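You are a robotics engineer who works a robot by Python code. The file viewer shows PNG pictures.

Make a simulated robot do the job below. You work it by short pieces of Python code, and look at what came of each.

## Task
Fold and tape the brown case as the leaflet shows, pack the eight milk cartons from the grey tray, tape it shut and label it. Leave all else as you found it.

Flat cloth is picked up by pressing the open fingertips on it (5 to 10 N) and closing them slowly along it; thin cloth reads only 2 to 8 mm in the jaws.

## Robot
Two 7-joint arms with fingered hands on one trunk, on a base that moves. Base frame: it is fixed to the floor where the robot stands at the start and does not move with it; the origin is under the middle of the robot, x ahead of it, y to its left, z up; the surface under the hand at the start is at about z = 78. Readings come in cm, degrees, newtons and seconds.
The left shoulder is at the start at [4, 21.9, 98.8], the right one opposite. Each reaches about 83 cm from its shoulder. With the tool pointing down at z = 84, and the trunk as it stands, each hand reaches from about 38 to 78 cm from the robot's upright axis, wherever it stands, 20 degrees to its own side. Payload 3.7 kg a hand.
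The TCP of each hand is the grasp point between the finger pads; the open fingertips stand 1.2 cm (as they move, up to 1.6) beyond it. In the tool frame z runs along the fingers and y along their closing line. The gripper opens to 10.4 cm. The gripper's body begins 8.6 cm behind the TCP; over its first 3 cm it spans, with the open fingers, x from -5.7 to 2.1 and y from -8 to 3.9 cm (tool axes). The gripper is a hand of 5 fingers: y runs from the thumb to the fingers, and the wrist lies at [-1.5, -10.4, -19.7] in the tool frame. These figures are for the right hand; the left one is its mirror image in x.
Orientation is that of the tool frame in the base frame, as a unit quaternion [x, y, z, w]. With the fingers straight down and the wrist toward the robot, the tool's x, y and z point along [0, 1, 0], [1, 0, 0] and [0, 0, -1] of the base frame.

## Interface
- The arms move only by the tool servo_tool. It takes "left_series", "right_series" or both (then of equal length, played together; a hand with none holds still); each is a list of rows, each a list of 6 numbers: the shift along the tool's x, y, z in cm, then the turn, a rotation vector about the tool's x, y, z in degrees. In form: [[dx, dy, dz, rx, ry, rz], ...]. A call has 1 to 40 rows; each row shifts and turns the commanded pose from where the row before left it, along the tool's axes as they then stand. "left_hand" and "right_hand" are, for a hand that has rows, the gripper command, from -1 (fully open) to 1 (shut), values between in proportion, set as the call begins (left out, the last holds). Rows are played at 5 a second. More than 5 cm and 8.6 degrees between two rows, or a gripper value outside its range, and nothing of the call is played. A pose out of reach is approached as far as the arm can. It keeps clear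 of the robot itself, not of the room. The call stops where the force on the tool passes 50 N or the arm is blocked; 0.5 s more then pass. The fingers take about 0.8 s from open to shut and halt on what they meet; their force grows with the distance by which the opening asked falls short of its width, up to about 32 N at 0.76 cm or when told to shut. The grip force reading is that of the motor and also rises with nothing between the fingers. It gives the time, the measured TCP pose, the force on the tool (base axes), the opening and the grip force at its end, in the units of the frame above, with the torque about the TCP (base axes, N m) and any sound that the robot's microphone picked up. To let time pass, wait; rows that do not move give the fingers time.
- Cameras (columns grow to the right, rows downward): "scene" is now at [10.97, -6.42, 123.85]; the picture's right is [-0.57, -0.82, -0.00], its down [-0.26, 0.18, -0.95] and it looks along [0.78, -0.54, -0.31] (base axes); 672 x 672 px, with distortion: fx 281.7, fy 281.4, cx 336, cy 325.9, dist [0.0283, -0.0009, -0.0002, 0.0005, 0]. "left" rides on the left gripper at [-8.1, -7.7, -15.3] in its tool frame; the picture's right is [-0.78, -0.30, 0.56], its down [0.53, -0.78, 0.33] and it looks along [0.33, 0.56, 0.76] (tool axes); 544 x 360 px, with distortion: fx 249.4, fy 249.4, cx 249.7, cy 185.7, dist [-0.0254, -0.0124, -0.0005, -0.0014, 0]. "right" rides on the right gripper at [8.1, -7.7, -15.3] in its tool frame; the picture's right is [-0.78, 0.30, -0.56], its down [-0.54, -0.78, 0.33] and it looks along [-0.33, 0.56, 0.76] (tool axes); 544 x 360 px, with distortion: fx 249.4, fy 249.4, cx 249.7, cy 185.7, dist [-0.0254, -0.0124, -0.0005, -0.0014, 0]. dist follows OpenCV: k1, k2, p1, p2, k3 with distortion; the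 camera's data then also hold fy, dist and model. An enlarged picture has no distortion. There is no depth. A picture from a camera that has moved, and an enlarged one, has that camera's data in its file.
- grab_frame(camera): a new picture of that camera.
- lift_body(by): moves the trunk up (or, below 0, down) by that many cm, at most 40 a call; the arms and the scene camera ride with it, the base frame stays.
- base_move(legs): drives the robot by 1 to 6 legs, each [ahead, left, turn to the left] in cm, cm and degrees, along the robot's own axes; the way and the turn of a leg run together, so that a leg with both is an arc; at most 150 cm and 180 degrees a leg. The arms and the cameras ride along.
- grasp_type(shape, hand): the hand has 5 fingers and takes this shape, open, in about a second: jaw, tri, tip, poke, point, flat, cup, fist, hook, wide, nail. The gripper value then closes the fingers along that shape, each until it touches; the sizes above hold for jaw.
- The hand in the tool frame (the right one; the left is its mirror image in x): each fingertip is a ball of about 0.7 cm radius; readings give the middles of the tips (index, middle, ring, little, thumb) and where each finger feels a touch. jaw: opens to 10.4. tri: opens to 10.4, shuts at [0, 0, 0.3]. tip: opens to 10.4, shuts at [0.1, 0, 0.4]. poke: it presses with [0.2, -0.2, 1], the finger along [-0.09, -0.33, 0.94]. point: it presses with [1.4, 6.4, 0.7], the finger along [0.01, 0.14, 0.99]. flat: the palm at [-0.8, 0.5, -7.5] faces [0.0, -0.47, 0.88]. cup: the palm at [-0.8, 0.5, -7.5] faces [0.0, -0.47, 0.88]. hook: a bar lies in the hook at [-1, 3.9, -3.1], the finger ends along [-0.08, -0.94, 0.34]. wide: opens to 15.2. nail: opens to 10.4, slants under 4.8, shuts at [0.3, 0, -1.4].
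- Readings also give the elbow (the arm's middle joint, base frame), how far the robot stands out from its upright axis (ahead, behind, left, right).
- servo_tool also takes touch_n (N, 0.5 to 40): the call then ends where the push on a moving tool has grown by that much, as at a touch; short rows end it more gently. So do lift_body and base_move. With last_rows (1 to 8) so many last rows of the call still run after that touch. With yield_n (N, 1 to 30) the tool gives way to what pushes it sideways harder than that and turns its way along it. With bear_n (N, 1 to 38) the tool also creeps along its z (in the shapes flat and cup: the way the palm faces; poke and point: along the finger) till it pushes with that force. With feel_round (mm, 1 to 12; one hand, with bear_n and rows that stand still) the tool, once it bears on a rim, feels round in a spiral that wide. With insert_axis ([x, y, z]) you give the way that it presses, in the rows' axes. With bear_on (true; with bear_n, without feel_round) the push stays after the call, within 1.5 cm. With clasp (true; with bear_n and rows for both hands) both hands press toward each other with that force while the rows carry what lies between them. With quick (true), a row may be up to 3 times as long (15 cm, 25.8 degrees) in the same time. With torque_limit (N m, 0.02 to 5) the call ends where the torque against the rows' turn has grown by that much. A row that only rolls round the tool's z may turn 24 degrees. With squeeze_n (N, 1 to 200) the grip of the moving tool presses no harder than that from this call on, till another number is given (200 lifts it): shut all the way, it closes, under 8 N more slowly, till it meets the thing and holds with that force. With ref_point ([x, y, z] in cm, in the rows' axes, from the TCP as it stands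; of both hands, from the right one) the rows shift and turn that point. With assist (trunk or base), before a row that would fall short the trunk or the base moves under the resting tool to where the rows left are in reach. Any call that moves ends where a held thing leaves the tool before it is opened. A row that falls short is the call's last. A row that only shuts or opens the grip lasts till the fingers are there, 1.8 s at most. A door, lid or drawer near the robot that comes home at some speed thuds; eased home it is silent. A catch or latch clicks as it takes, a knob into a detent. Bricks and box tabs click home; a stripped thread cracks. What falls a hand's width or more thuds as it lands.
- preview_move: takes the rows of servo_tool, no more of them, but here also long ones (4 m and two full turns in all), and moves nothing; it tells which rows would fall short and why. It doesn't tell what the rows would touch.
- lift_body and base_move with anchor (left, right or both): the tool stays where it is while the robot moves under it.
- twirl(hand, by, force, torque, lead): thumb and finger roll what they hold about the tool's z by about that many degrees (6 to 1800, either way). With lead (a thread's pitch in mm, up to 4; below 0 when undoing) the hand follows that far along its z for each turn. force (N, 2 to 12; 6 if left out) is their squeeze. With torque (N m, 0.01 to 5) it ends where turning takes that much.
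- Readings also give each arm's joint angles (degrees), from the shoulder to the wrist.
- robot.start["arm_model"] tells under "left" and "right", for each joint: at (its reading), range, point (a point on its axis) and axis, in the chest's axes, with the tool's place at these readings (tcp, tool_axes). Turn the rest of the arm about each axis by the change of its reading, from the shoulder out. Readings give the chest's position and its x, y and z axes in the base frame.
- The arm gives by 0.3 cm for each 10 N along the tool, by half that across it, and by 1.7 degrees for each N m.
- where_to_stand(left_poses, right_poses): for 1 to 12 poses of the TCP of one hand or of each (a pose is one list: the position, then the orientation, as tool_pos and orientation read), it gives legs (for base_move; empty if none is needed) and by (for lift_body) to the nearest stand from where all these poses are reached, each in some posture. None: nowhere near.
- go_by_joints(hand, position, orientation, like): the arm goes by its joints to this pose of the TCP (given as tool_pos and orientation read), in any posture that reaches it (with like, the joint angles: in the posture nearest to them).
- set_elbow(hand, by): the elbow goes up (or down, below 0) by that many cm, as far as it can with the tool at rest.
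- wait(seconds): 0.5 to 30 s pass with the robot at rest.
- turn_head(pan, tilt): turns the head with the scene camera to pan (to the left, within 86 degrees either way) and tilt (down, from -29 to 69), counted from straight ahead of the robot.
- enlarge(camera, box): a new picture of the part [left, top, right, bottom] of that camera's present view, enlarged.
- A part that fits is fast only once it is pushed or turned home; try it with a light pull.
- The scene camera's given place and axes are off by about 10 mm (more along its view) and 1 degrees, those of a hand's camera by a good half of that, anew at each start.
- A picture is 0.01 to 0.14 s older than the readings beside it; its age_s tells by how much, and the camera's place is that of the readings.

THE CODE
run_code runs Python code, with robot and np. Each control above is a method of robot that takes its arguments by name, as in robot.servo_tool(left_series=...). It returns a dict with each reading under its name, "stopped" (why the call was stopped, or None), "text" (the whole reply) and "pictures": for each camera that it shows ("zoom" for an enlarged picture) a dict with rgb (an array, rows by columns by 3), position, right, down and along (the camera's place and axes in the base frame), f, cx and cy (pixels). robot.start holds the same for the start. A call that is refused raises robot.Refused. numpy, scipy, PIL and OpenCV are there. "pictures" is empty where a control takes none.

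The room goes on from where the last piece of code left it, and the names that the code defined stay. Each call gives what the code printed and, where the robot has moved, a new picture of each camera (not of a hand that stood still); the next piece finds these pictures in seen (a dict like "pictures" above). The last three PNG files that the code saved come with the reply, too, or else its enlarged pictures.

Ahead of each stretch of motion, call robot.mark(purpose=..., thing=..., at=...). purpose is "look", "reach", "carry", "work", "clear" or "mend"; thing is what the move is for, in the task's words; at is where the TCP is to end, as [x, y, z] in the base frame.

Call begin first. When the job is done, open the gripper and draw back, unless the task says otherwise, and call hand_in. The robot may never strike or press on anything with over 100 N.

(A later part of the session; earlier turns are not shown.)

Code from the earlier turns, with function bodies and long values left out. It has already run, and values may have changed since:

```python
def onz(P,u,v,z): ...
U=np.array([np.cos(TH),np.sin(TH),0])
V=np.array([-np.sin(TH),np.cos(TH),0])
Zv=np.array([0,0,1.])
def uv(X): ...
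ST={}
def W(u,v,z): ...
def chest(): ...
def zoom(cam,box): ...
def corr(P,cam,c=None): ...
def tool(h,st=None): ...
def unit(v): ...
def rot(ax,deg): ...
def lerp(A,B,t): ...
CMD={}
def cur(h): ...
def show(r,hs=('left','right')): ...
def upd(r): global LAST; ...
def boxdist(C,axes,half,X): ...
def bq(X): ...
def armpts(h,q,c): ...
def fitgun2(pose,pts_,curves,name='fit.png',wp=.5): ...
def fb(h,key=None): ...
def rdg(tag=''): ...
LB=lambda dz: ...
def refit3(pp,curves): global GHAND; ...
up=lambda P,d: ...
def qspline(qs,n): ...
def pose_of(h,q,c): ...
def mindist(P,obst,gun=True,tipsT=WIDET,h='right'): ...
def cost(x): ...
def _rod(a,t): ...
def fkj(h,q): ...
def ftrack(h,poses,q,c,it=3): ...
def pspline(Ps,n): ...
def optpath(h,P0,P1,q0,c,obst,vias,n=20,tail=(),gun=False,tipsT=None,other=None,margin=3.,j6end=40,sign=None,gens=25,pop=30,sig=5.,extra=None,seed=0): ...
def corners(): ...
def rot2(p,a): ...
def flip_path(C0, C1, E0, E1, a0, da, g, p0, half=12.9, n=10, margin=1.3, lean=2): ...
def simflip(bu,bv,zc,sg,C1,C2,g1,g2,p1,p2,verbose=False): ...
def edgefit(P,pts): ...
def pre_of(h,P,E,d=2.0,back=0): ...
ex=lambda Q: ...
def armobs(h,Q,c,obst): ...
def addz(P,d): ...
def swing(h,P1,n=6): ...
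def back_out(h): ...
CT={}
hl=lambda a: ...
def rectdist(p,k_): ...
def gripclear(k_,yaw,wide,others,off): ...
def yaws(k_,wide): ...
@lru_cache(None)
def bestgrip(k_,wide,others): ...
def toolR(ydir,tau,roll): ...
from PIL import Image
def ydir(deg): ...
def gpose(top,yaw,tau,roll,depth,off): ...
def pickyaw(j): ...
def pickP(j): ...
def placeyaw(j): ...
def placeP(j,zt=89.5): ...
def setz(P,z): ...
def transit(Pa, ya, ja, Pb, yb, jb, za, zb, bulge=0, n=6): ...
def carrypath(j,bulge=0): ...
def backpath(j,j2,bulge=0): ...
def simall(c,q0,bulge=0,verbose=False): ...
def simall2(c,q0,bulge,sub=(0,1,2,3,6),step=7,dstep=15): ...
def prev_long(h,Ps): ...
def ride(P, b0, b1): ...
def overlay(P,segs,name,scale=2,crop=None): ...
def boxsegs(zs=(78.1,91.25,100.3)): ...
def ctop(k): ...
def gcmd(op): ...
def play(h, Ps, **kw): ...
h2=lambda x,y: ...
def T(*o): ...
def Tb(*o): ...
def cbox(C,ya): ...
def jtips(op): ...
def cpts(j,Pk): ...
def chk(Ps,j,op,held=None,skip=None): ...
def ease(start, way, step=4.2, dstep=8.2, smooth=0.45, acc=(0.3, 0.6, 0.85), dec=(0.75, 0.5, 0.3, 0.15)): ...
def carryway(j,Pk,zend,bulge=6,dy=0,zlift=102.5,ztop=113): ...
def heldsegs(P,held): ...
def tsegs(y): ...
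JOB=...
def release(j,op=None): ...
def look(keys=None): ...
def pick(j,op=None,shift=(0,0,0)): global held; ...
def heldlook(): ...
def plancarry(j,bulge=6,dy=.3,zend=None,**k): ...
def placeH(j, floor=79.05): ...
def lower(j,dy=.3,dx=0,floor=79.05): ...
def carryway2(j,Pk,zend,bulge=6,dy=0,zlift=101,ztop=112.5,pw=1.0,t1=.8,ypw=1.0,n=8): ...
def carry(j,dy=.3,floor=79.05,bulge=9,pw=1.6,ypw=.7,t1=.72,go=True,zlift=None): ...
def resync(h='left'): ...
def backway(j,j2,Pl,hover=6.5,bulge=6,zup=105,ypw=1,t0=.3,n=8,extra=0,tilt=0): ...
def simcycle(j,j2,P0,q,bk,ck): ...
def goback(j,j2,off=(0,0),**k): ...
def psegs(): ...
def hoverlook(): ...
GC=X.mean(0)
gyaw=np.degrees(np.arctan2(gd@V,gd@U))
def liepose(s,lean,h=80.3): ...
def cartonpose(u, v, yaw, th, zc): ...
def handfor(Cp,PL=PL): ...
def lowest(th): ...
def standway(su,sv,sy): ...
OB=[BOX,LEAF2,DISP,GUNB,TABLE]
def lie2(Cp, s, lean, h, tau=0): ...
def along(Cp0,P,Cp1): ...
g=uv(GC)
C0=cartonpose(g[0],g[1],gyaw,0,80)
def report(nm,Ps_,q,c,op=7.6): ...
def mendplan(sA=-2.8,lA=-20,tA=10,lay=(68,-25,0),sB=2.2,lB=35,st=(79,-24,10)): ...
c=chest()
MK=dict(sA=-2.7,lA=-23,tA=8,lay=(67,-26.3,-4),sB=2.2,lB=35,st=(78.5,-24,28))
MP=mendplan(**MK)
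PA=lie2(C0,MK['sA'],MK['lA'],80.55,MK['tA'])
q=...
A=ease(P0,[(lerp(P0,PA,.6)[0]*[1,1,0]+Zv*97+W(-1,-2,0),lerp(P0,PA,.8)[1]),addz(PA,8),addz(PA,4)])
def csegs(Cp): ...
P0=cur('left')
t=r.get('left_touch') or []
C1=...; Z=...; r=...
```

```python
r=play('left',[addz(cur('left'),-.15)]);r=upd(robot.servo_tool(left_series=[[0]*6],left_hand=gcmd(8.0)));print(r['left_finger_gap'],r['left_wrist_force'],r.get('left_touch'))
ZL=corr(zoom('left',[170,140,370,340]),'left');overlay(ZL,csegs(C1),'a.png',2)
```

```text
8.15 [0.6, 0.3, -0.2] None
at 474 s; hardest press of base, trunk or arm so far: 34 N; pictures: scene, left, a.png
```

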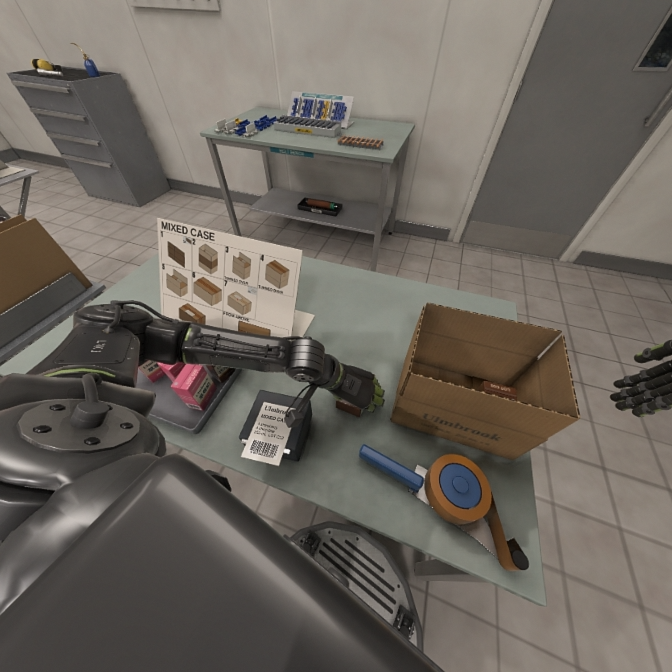

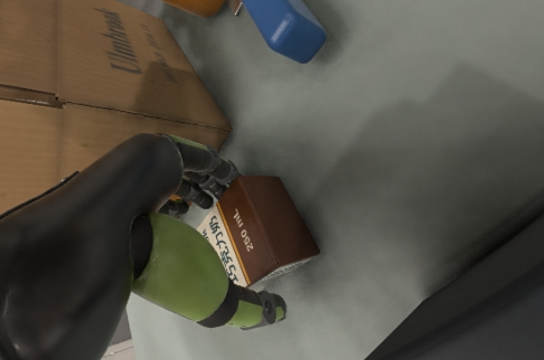

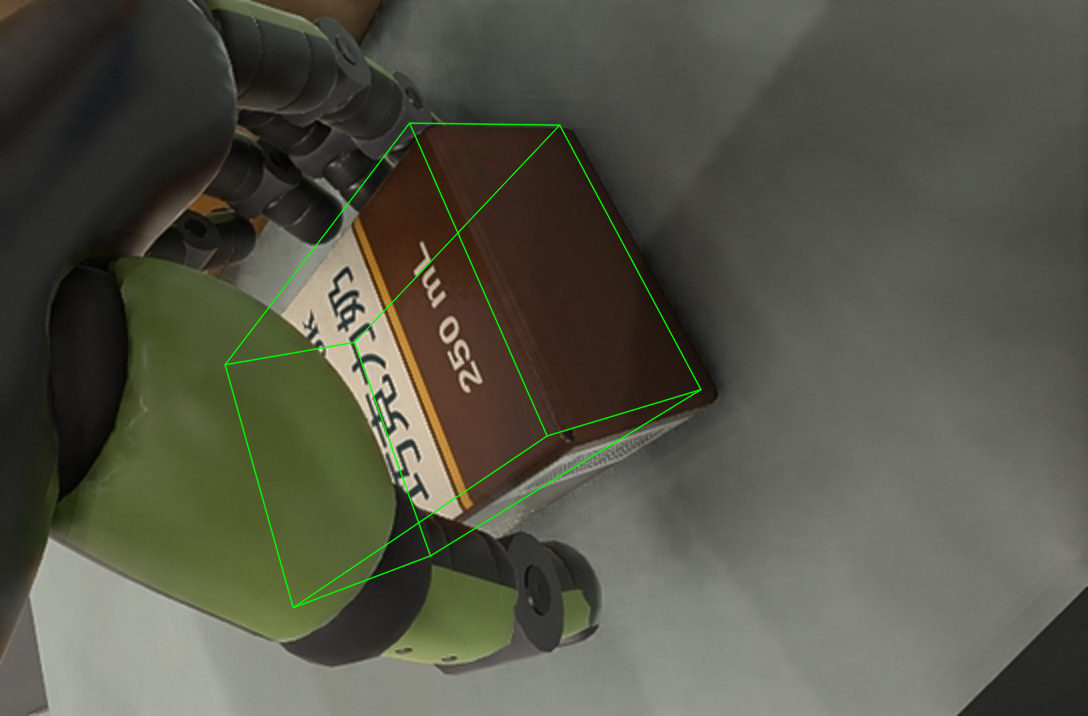

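```python
a=onz(ZL,*h2(430,126),81.75);b=onz(ZL,*h2(570,440),81.75);e1=onz(ZL,*h2(281,314),81.75);e2=onz(ZL,*h2(458,522),81.75)
print(uv(a).round(2),uv(b).round(2),np.linalg.norm(a-b),uv(unit(e1-a)).round(3),uv(unit(e2-b)).round(3))
d=unit(unit(e1-a)+unit(e2-b)+np.cross(unit(b-a),Zv));ly=np.degrees(np.arctan2(d@V,d@U));m=uv((a+b)/2+d*5.25);print(m,ly)
lay=(m[0],m[1]-.1,ly);C1=cartonpose(*lay,0,80);PB=lie2(C1,2.0,35,80.7);print(resync());P0=cur('left')
rl=ease(P0,[addz(lerp(P0,PB,.5),1.0),PB],dstep=7.5);q=report('relean',rl,np.array(ST['left_joint angles']),chest(),8);print(prev_long('left',rl)['text'].split('\n')[0])
robot.mark(purpose='mend',thing='fallen milk carton',at=[float(x) for x in PB[0]])
r=play('left',rl);show(r,['left']);print(uv(tool('left')[0]-PB[0]))
Z=corr(zoom('left',[130,100,430,360]),'left');overlay(Z,csegs(C1),'a.png',2)
```

```text
[ 61.34 -28.77  81.75] [ 61.81 -22.63  81.75] 6.158161516653028 [ 1.   -0.07  0.  ] [ 1.   -0.03  0.  ]
[ 66.82 -26.01  81.75] -3.4295323641709574
(array([-0.14,  0.12, -0.  ]), np.float64(0.08))
   relean 12 E 0.0 dq 12.0 j6 -87.0 -42.0 [ 57.  30. -74.  46. 117. -87. -65.] hand [3.4 5.5 3.6 1.9 0.3] arm [12.9  4.   9.6 16.8 13.1]
every row is in reach
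stopped: None t 476.3
left uv [ 69.17 -26.43  80.3 ] F [ 0.17 -0.14  1.3 ] T [-0.07 -0.02 -0.03] gap 8.14 grip 0.1 q [55.6, 29.3, -70.6, 44.5, 114.8, -87.8, -66.0]
  | left_touch: [-, -, [3.2, 5.01, 0.73], -, -]
  | left joints allow a turn about the tool's z of: [10.0, -190.0]
  | hardest press of base, trunk or arm so far: 34 N
[ 0.35 -0.2  -0.4 ]
at 476 s; hardest press of base, trunk or arm so far: 34 N; pictures: scene, left, a.png
```

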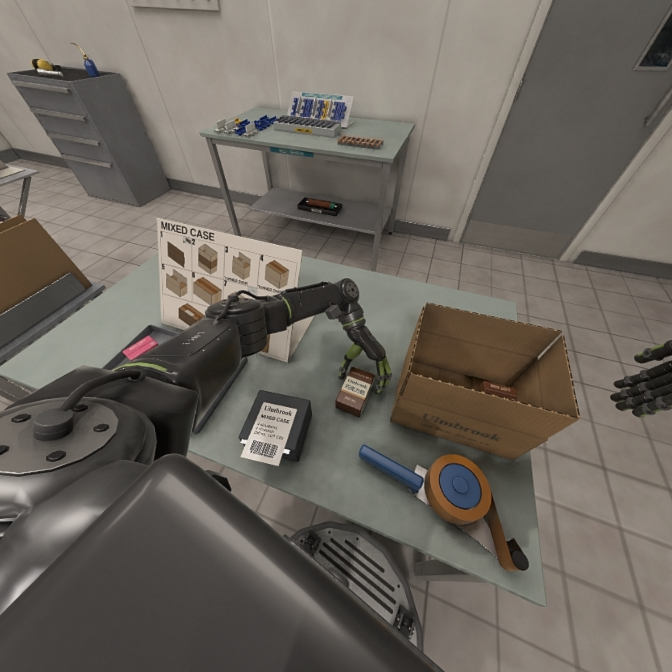

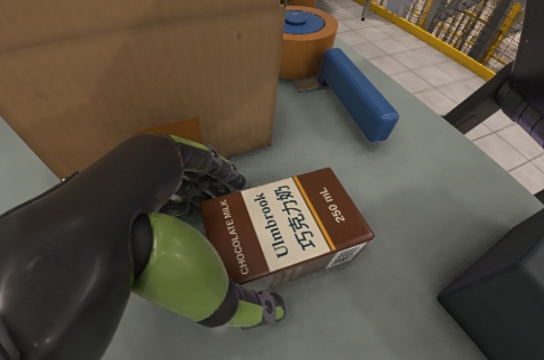

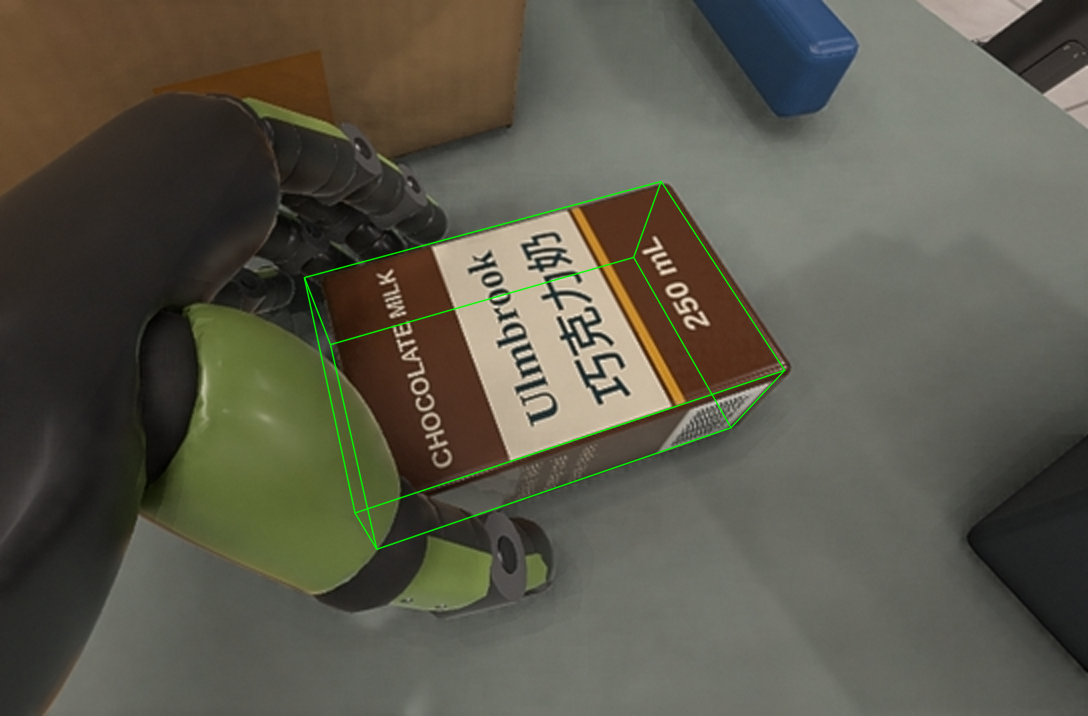

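```python
print(resync());PB2=(PB[0]+W(-.2,0,-.03),PB[1])
r=play('left',[PB2]);r=upd(robot.servo_tool(left_series=[[0]*6],left_hand=1,squeeze_n=20));show(r,['left']);print(ST['left_fingertips'])
t=r.get('left_touch') or []
C1=cartonpose(lay[0]-.15,lay[1],lay[2],0,79.95);PBm=tool('left');st=(78.5,-24,28)
sw=[along(C1,PBm,cartonpose(*(np.array(lay)*(1-f)+np.array(st)*f),th,78+lowest(th)+cl)) for f,th,cl in((0,4,.9),(.25,25,1.4),(.55,50,1.4),(.85,72,1.3),(1,87,1.0),(1,90,.7))]
CMD.pop('left',None);S=ease(cur('left'),sw,dstep=6.5);q=report('stand',S,np.array(ST['left_joint angles']),chest(),6.2);pr=prev_long('left',S)['text'].split('\n')[0];print(pr)
if t and t[4] and sum(x is not None for x in t[:4])>=2 and 5.3<r['left_finger_gap']<6.4 and 'every row' in pr:
    robot.mark(purpose='mend',thing='fallen milk carton',at=[float(x) for x in S[-1][0]])
    r=play('left',S);show(r,['left']);print(uv(tool('left')[0]-S[-1][0]))
    Cs=along(PBm,C1,tool('left'))
    Z=corr(zoom('left',[130,60,470,360]),'left');overlay(Z,csegs(Cs),'a.png',2)
    Z2=corr(zoom('scene',[290,270,410,390]),'scene');overlay(Z2,csegs(Cs),'b.png',1)
```

```text
(array([-0.18,  0.01,  0.25]), np.float64(0.17))
stopped: None t 478.5
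left uv [ 68.78 -25.98  80.5 ] F [0.46 0.43 0.4 ] T [-0.07  0.   -0.03] gap 5.53 grip 19.6 q [55.4, 30.2, -70.7, 46.0, 114.7, -87.7, -65.2]
  | left_mean force: [0.02, -0.43, 0.55]
  | left_touch: [[-0.61, 3.1, 0.39], [1.02, 2.97, 0.36], [2.74, 2.94, 0.01], -, [-0.07, -3.38, 0.3]]
  | right_mean force: [0.0, 0.07, 0.07]
  | left joints allow a turn about the tool's z of: [10.0, -190.0]
  | hardest press of base, trunk or arm so far: 34 N
[[-0.66, 3.44, 0.38], [1.07, 3.45, 0.43], [2.78, 3.48, -0.05], [4.23, 3.05, -1.16], [-0.17, -3.72, 0.26]]
   stand 19 E 0.0 dq 13.0 j6 -86.0 -41.0 [ 34.  49. -67. 111. -12. -55.  13.] hand [4.5 4.6 4.2 5.7 0.8] arm [ 8.9  3.8  7.8 12.6 13.7]
every row is in reach
stopped: None t 482.8
left uv [ 77.72 -24.19  86.07] F [ 0.31 -0.19 -2.3 ] T [ 0.    0.01 -0.01] gap 5.39 grip 20.0 q [33.4, 48.9, -66.8, 111.4, -12.3, -55.1, 12.7]
  | left_touch: [[-0.71, 2.98, 0.34], [1.03, 3.05, 0.42], [2.74, 2.89, 0.08], -, [-0.08, -3.2, 0.21]]
  | left joints allow a turn about the tool's z of: [230.0, -170.0]
  | hardest press of base, trunk or arm so far: 34 N
[-0.18 -0.16  0.03]
at 483 s; hardest press of base, trunk or arm so far: 34 N; pictures: scene, left, a.png, b.png
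```

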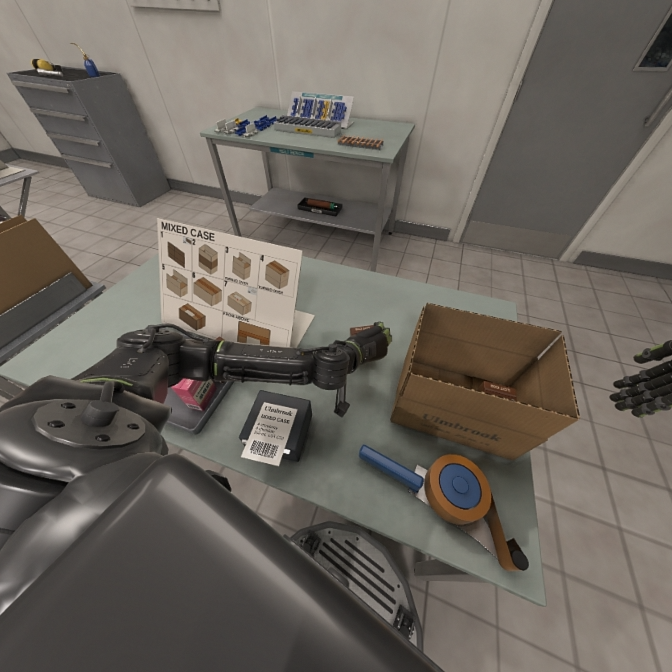

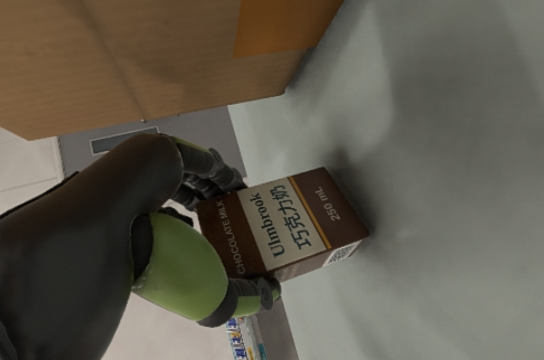

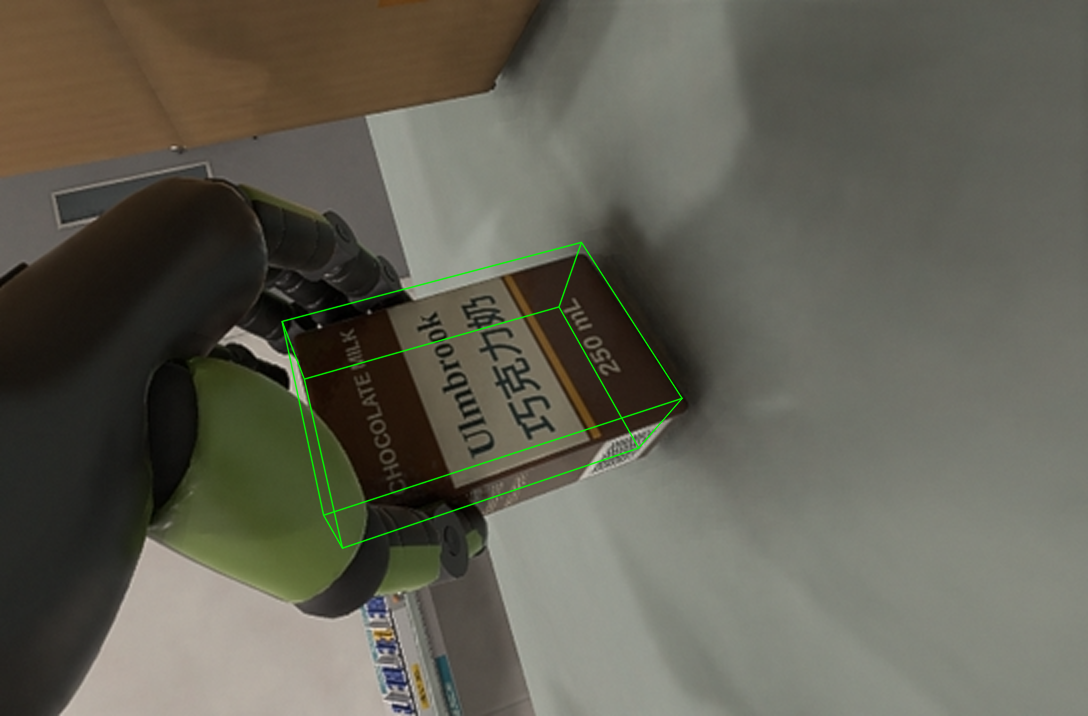

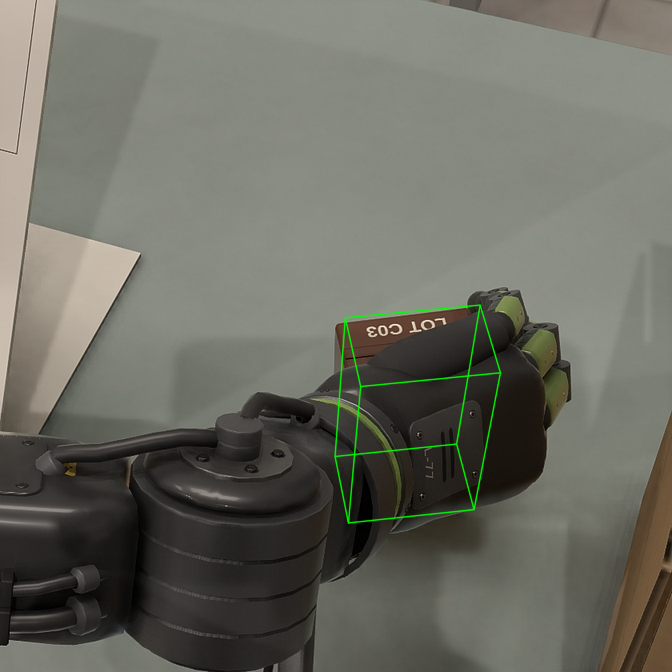

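```python
print(resync());P0=cur('left')
r=play('left',[addz(P0,-z) for z in np.arange(.25,1.6,.22)],touch_n=2.2);print(r['stopped'],uv(tool('left')[0]-P0[0]),r['left_wrist_force'])
Cs=along(PBm,C1,tool('left'));print(uv(Cs[0]))
r=upd(robot.servo_tool(left_series=[[0]*6],left_hand=gcmd(8.0)));print(r['left_finger_gap'],r['left_wrist_force'],r.get('left_touch'))
ZL=corr(zoom('left',[170,140,400,340]),'left');overlay(ZL,csegs(Cs),'a.png',2)
Z2=corr(zoom('scene',[320,295,410,385]),'scene');overlay(Z2,csegs(Cs),'b.png',1)
```

```text
(array([-0.04,  0.09,  0.01]), np.float64(0.13))
stopped in row 5 (left hand): the force on the tool changed by as much as was asked; the commanded pose now lies on the row's line, as far along as the tool got [ 0.14 -0.05 -0.59] [-0.3, 0.2, -1.8]
[ 78.41 -24.12  83.39]
8.21 [0.2, 0.6, -1.3] None
at 485 s; hardest press of base, trunk or arm so far: 34 N; pictures: scene, left, a.png, b.png
```

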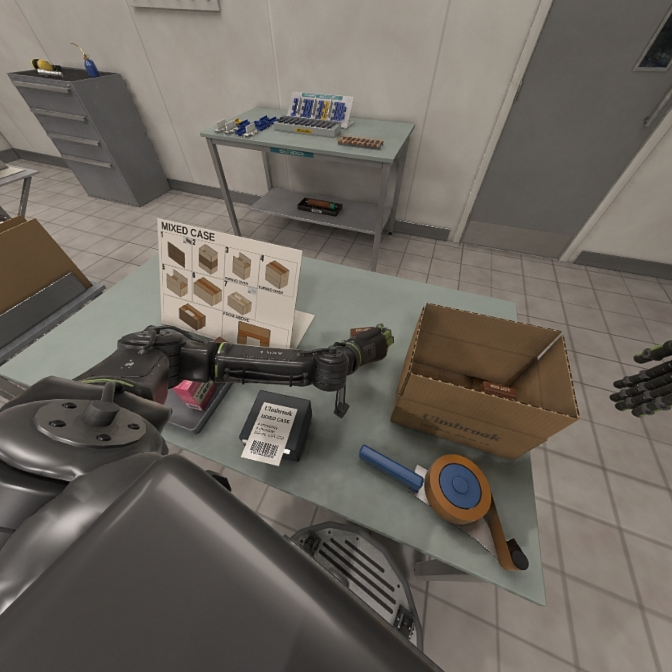

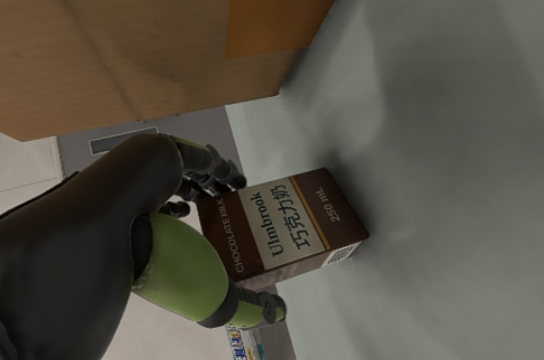

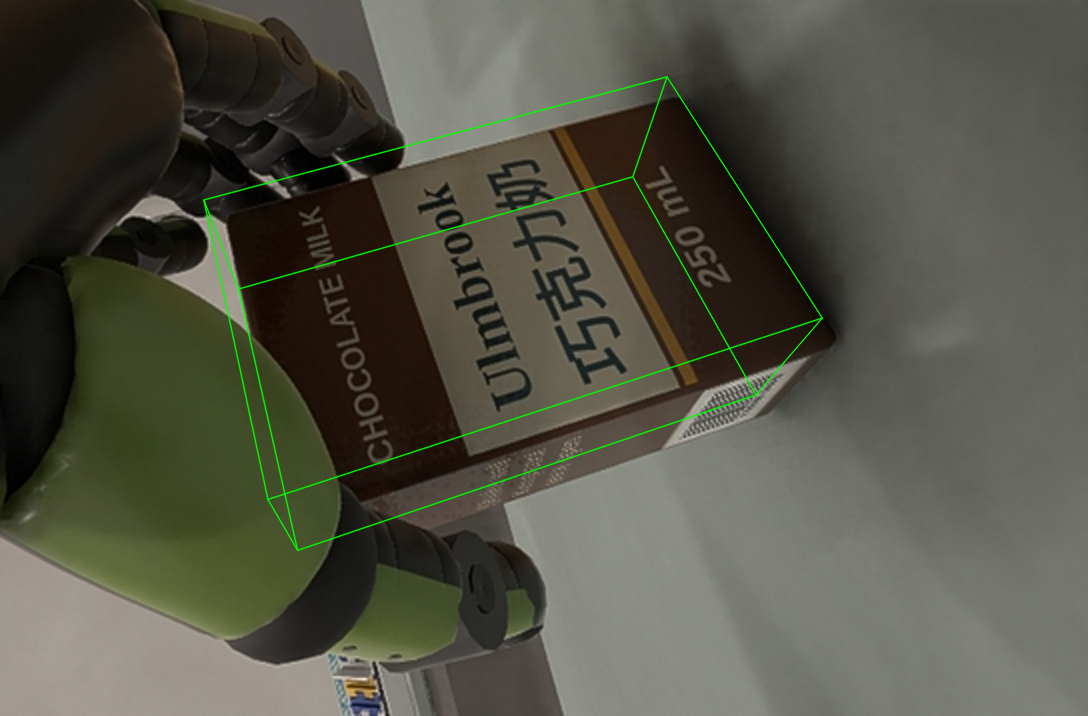

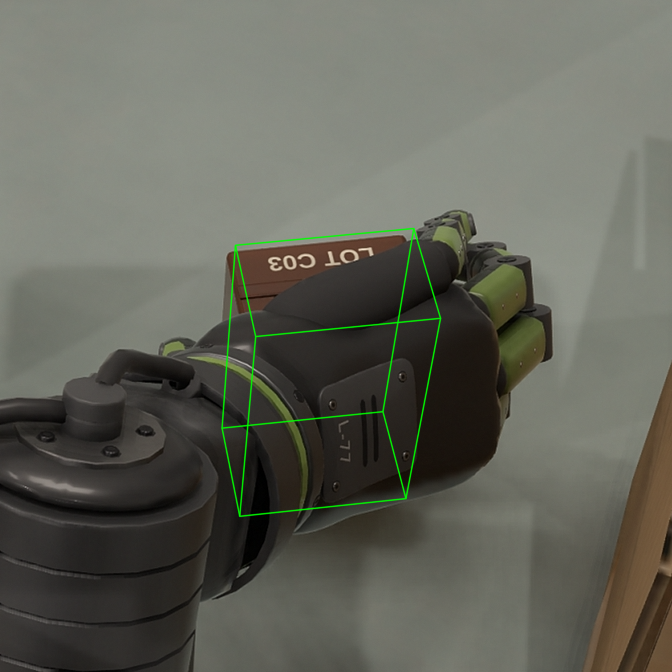

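```python
print(resync());CT['G']=(W(78.25,-23.82,88.45),28.0)
JOB[3]=('G',-62,1,6.55,3.9,-4,3,2.0,.9);j=JOB[3];top=pickP(j);P0=cur('left')
Rg=ease(P0,[addz(lerp(P0,top,.5),.7),top],dstep=7);q=report('regrip',Rg,np.array(ST['left_joint angles']),chest(),8);chk(Rg,j,8);pr=prev_long('left',Rg)['text'].split('\n')[0];print(pr)
robot.mark(purpose='mend',thing='fallen milk carton',at=[float(x) for x in top[0]])
r=play('left',Rg);show(r,['left']);print(uv(tool('left')[0]-top[0]))
```

```text
(array([-0.08,  0.07, -0.06]), np.float64(0.21))
   regrip 12 E 0.0 dq 13.0 j6 -54.0 -39.0 [ 53.  55. -70.  92.  82. -41. -24.] hand [4.8 7.8 4.3 5.8 6.1] arm [ 9.   8.1  7.8 12.7 15.5]
 hand {'G': -0.17} carton {}
every row is in reach
stopped: None t 488.0
left uv [ 77.37 -24.34  86.47] F [-0.05 -0.13  0.1 ] T [-0.03 -0.01  0.02] gap 8.16 grip 0.0 q [51.9, 55.3, -67.7, 92.8, 80.8, -41.3, -23.0]
  | left joints allow a turn about the tool's z of: [150.0, -180.0]
  | hardest press of base, trunk or arm so far: 34 N
[-0.09 -0.1   0.02]
at 488 s; hardest press of base, trunk or arm so far: 34 N; pictures: scene, left
```

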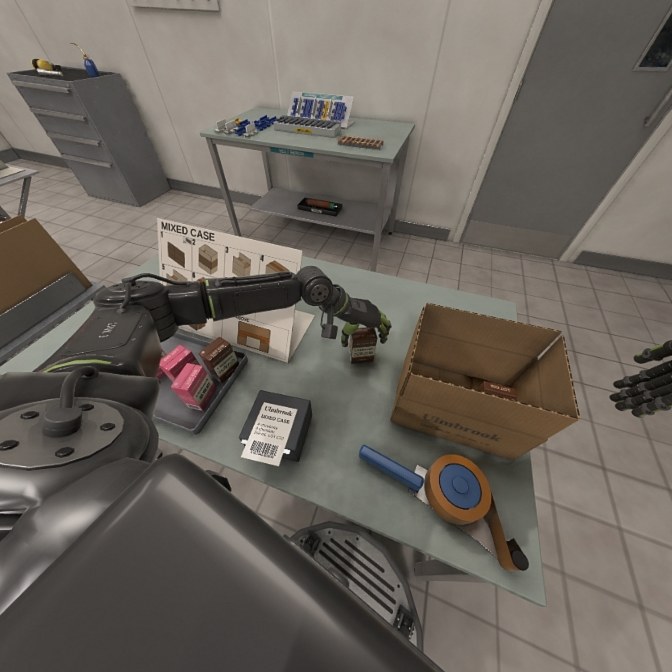

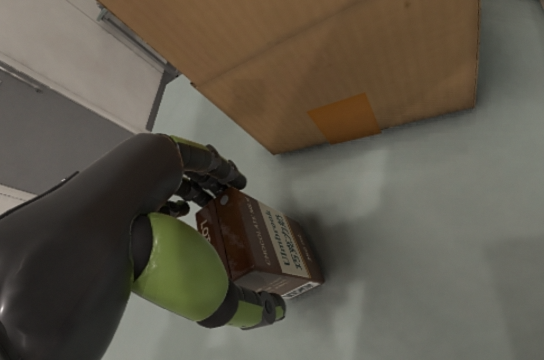

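```python
print(resync(),uv(tool('left')[0]-top[0]));held=cpts(j,tool('left'));Z=heldlook()
```

```text
(array([-0.12,  0.14,  0.09]), np.float64(0.17)) [-0.2   0.04  0.11]
at 488 s; hardest press of base, trunk or arm so far: 34 N; pictures: a.png
```

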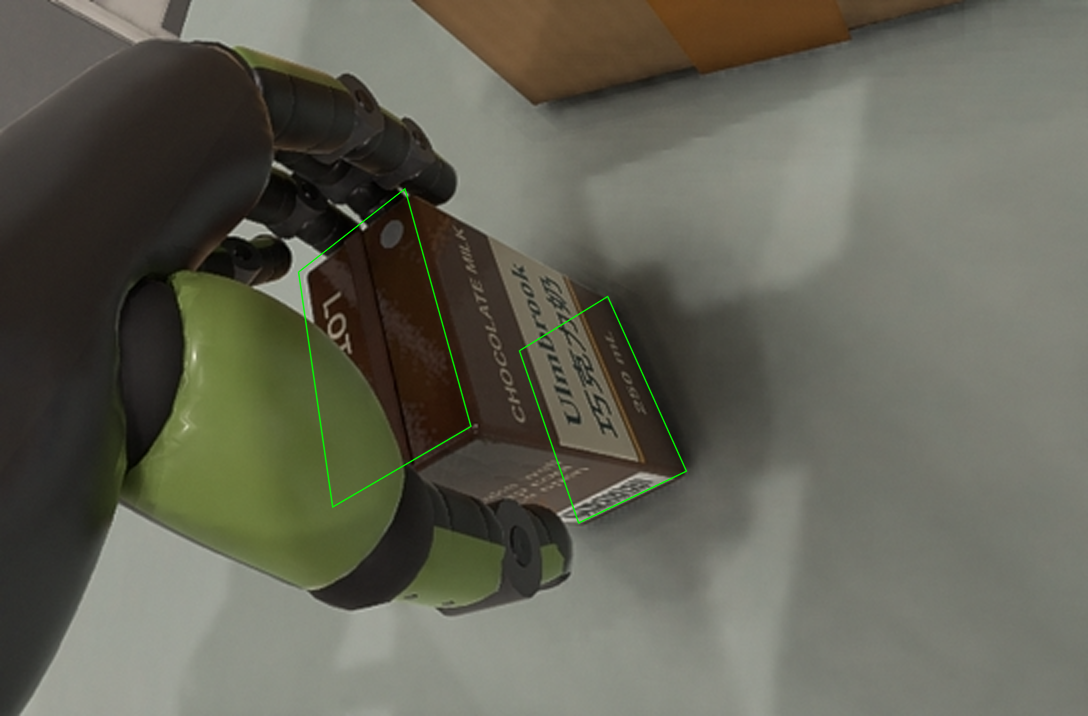

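```python
r=upd(robot.servo_tool(left_series=[[0]*6],left_hand=1,squeeze_n=18));show(r,['left']);print(ST['left_fingertips'])
t=r.get('left_touch') or []
P0=cur('left');b=placeH(j,79.2);print(bq(b[0]));chk([addz(b,z) for z in(9,6,3,0)],j,6.9,held,'G')
zt=111.8;way=[setz(P0,97),setz(lerp(P0,b,.03),106),setz(lerp(P0,b,.15),zt),setz(lerp(P0,b,.55),zt+.3),setz(lerp(P0,b,.97),zt-.5),setz(b,105),addz(b,12)]
Ps=ease(P0,way,step=3.6,dec=(.7,.35,.1));chk(Ps,j,6.2,held,'G');Q,E=ftrack('left',Ps,ST['left_joint angles'],chest());pr=prev_long('left',Ps)['text'].split('\n')[0];print(len(Ps),E.max(),Q[:,3].min().round(),Q[:,5].min().round(),Q[-1].round(),pr)
if t and t[4] and sum(x is not None for x in t[:4])>=3 and 'every row' in pr:
    robot.mark(purpose='carry',thing='milk carton into the case',at=[float(x) for x in b[0]])
    r=play('left',Ps);show(r,['left']);print(ST['left_fingertips'])
```

```text
stopped: None t 489.7
left uv [ 77.34 -24.3   86.45] F [-0.52  0.42 -0.1 ] T [ 0.02  0.05 -0.02] gap 5.68 grip 18.8 q [51.9, 55.3, -67.7, 92.8, 80.7, -41.4, -22.9]
  | left_mean force: [-0.07, 0.04, -0.02]
  | left_touch: [[-0.55, 3.06, 0.45], [1.15, 3.13, 0.43], [2.75, 3.12, 0.04], -, [0.02, -3.28, 0.24]]
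  | right_mean force: [-0.16, 0.16, -0.1]
  | left joints allow a turn about the tool's z of: [150.0, -180.0]
  | hardest press of base, trunk or arm so far: 34 N
[[-0.56, 3.57, 0.41], [1.11, 3.62, 0.39], [2.75, 3.62, -0.03], [4.28, 4.05, -1.17], [0.01, -3.78, 0.33]]
[ 6.41  2.83 87.81]
 hand {'near': 1.35, 'far': 0.04, 'R': 1.57, 'pA': 0.72} carton {'far': 2.76, 'pA': 0.41}
 hand {'far': 1.13, 'R': 1.92} carton {'far': 2.66, 'L': 2.91, 'pA': 1.6}
21 1.3543886723665593e-06 66.0 -73.0 [ 75.  10. -70.  66.  84. -61. -28.] every row is in reach
stopped: None t 494.4
left uv [ 75.93 -54.92  99.89] F [-0.81 -0.15 -2.5 ] T [0.   0.02 0.  ] gap 5.5 grip 17.6 q [75.5, 10.6, -70.5, 67.7, 84.9, -60.5, -27.2]
  | left_touch: [[-0.63, 3.1, 0.37], [1.07, 3.05, 0.42], [2.65, 3.15, 0.04], -, [0.0, -3.15, 0.3]]
  | left joints allow a turn about the tool's z of: [40.0, -140.0]
  | hardest press of base, trunk or arm so far: 34 N
[[-0.67, 3.52, 0.42], [1.11, 3.62, 0.39], [2.73, 3.59, 0.05], [4.28, 3.21, -1.18], [0.01, -3.78, 0.33]]
at 494 s; hardest press of base, trunk or arm so far: 34 N; pictures: scene, left
```

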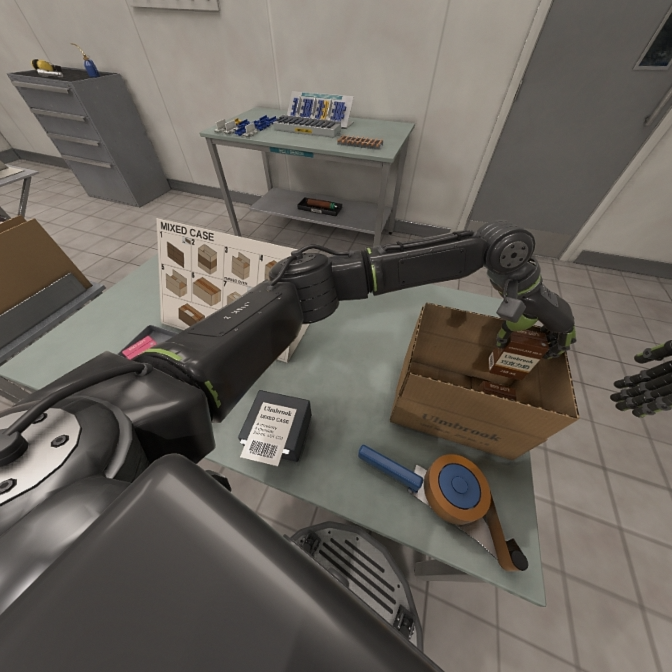

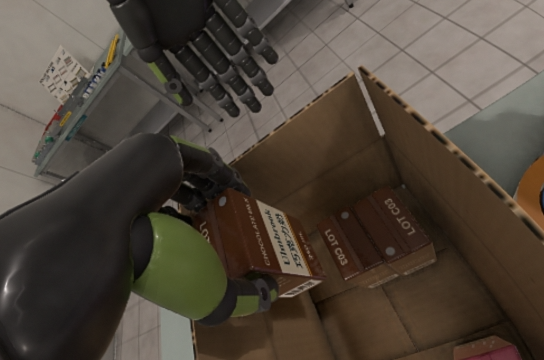

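```python
Z,Z3=hoverlook()
```

```text
(array([-0.13, -0.05,  0.14]), np.float64(0.12)) [  6.44   2.62 100.03]
at 494 s; hardest press of base, trunk or arm so far: 34 N; pictures: a.png, b.png
```

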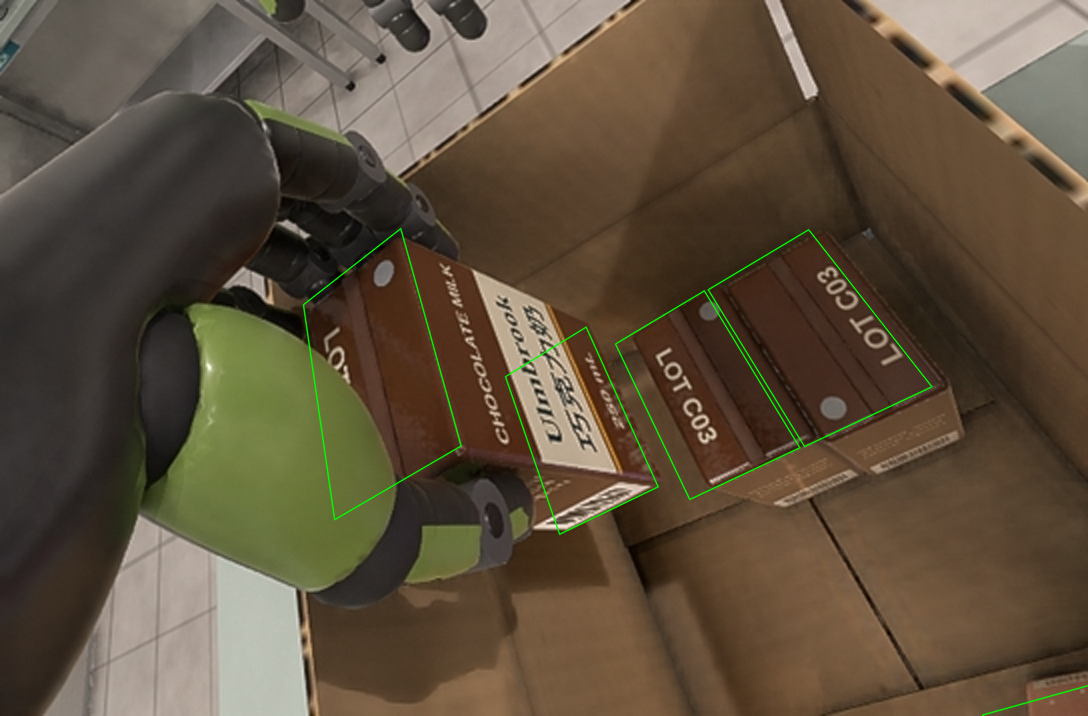

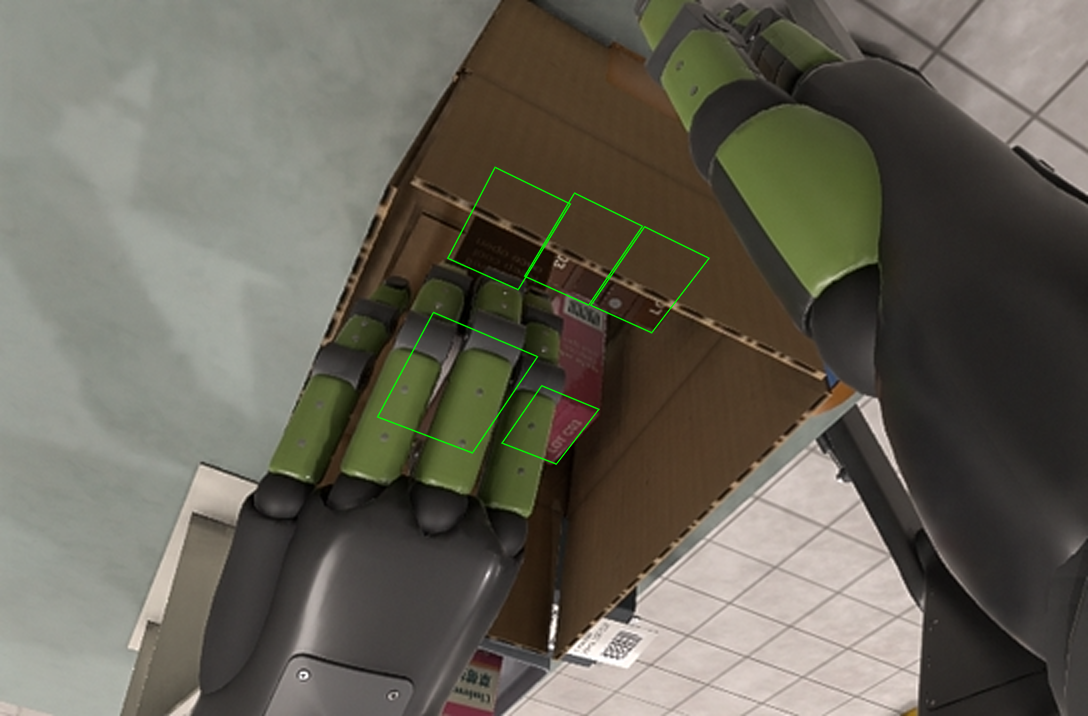

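```python
JOB[3]=('G',-62,1,6.5,3.65,-4,3,2.0,.9);j=JOB[3]
r=lower(j,dy=0,floor=79.25)
Z3=corr(zoom('scene',[400,260,620,480]),'scene');Image.fromarray(Z3['rgb']).save('b.png')
```

```text
low None [ 6.2   3.01 88.38] F [-0.7 -0.1 -2.5]
touch stopped in row 6 (le [ 6.21  3.08 87.54] want [ 6.36  2.58 87.86] F [ 0.5  0.1 -1.1]
at 498 s; hardest press of base, trunk or arm so far: 34 N; pictures: scene, left, b.png
```

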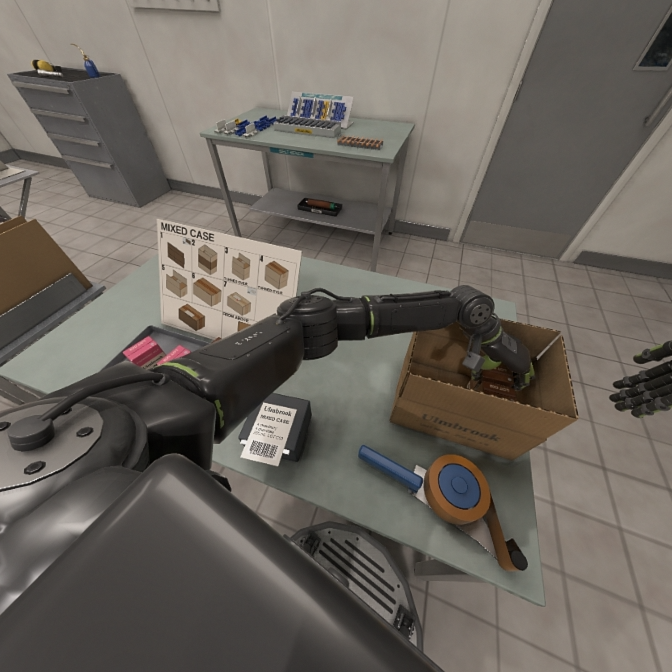

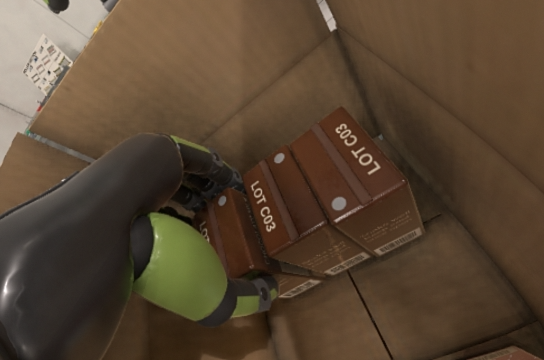

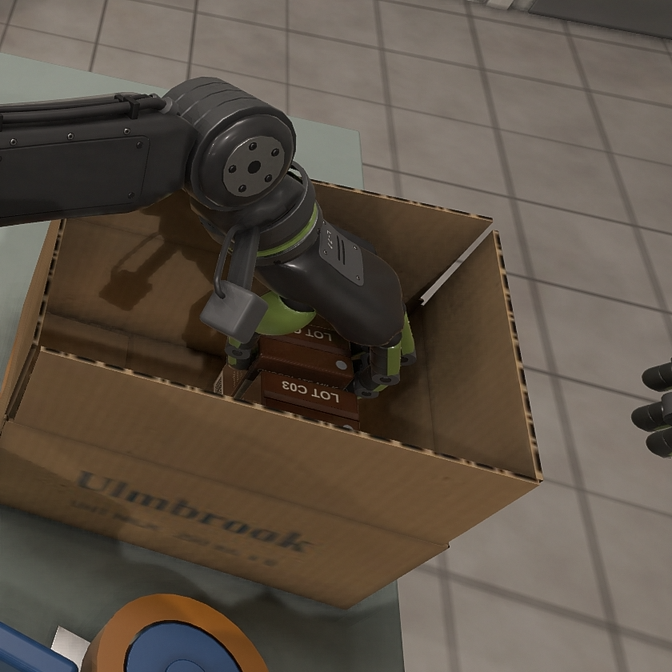

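```python
release(j);print(resync())
JOB[4]=('F',-18,1,-7.3,-.55,14,3,2.3,.9);JOB[5]=('D',-10,1,-7.15,3.7,14,3,2.3,.9)
P0=cur('left');q=ST['left_joint angles']
for bk in(dict(bulge=3),dict(bulge=0)):
    for ck in(dict(bulge=3,pw=1.6,ypw=.7,t1=.72),dict(bulge=5,pw=1.6,ypw=.6,t1=.72),dict(bulge=0,pw=1.6,ypw=.6,t1=.72)):
        print(bk,ck['bulge'],simcycle(j,JOB[4],P0,q,bk,ck)[0])
r=goback(j,JOB[4],off=(0,-.15),bulge=2);j=JOB[4]
```

```text
released; F [-0.   0.1 -0.5] gap 6.91 None [ 6.32  4.15 89.42]
(array([-0.25, -0.03,  0.  ]), np.float64(0.14))
{'bulge': 3} 3 E0.0 dq9 j6 -68..-34 [  68  111 -106   88  121  -34  -50] | E0.0 dq9 j6 -98..-36 [ 60  24 -70  86  67 -72 -21]
{'bulge': 3} 5 E0.0 dq9 j6 -68..-34 [  68  111 -106   88  121  -34  -50] | E0.0 dq8 j6 -96..-36 [ 61  24 -71  86  68 -70 -21]
{'bulge': 3} 0 E0.0 dq9 j6 -68..-34 [  68  111 -106   88  121  -34  -50] | E0.0 dq10 j6 -98..-36 [ 59  24 -70  86  67 -72 -21]
{'bulge': 0} 3 E0.0 dq10 j6 -68..-34 [  69  111 -107   88  120  -34  -49] | E0.0 dq9 j6 -97..-36 [ 60  24 -71  86  68 -71 -21]
{'bulge': 0} 5 E0.0 dq10 j6 -68..-34 [  69  111 -107   88  120  -34  -49] | E0.0 dq8 j6 -96..-36 [ 61  24 -72  86  69 -70 -21]
{'bulge': 0} 0 E0.0 dq10 j6 -68..-34 [  69  111 -107   88  120  -34  -49] | E0.0 dq10 j6 -97..-36 [ 60  24 -71  86  68 -71 -21]
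27 rows
 hand {'far': 0.98, 'L': 3.0, 'R': 1.77, 'F': 2.15} carton {}
mine 0.0 [ 65. 117. -94.  92. 117. -44. -45.] | every row is in reach
stopped: None t 506.3
left uv [54.57 22.93 93.26] F [-0.33  0.73  1.5 ] T [-0.02  0.01  0.01] gap 6.9 grip 0.0 q [66.6, 117.1, -94.4, 92.4, 114.8, -44.3, -43.2]
  | left joints allow a turn about the tool's z of: [140.0, -20.0]
  | hardest press of base, trunk or arm so far: 34 N
[ 0.03 -0.07  0.11]
at 506 s; hardest press of base, trunk or arm so far: 34 N; pictures: scene, left
```

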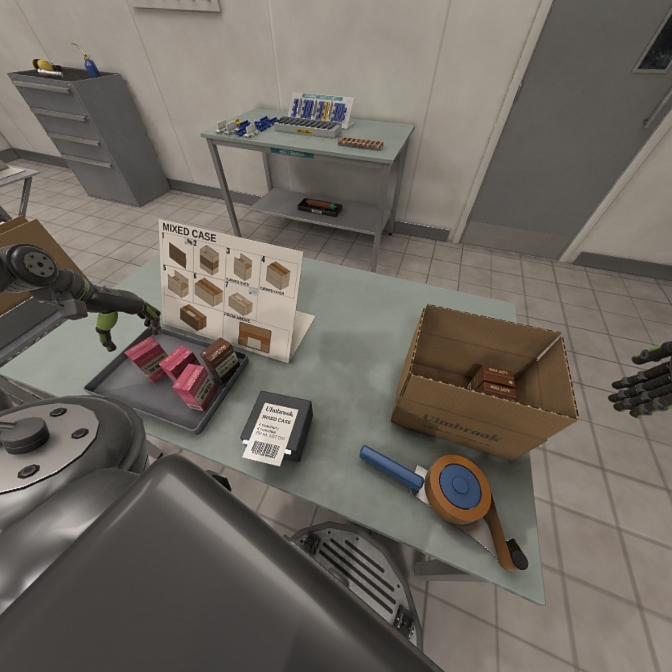

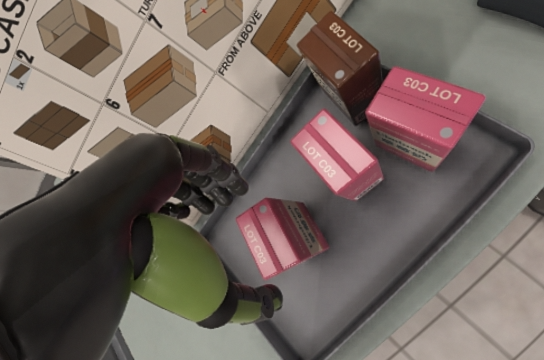

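```python
print(resync());Z,Z3=look()
```

```text
(array([ 0.01, -0.08,  0.21]), np.float64(0.19))
at 506 s; hardest press of base, trunk or arm so far: 34 N; pictures: a.png, b.png
```

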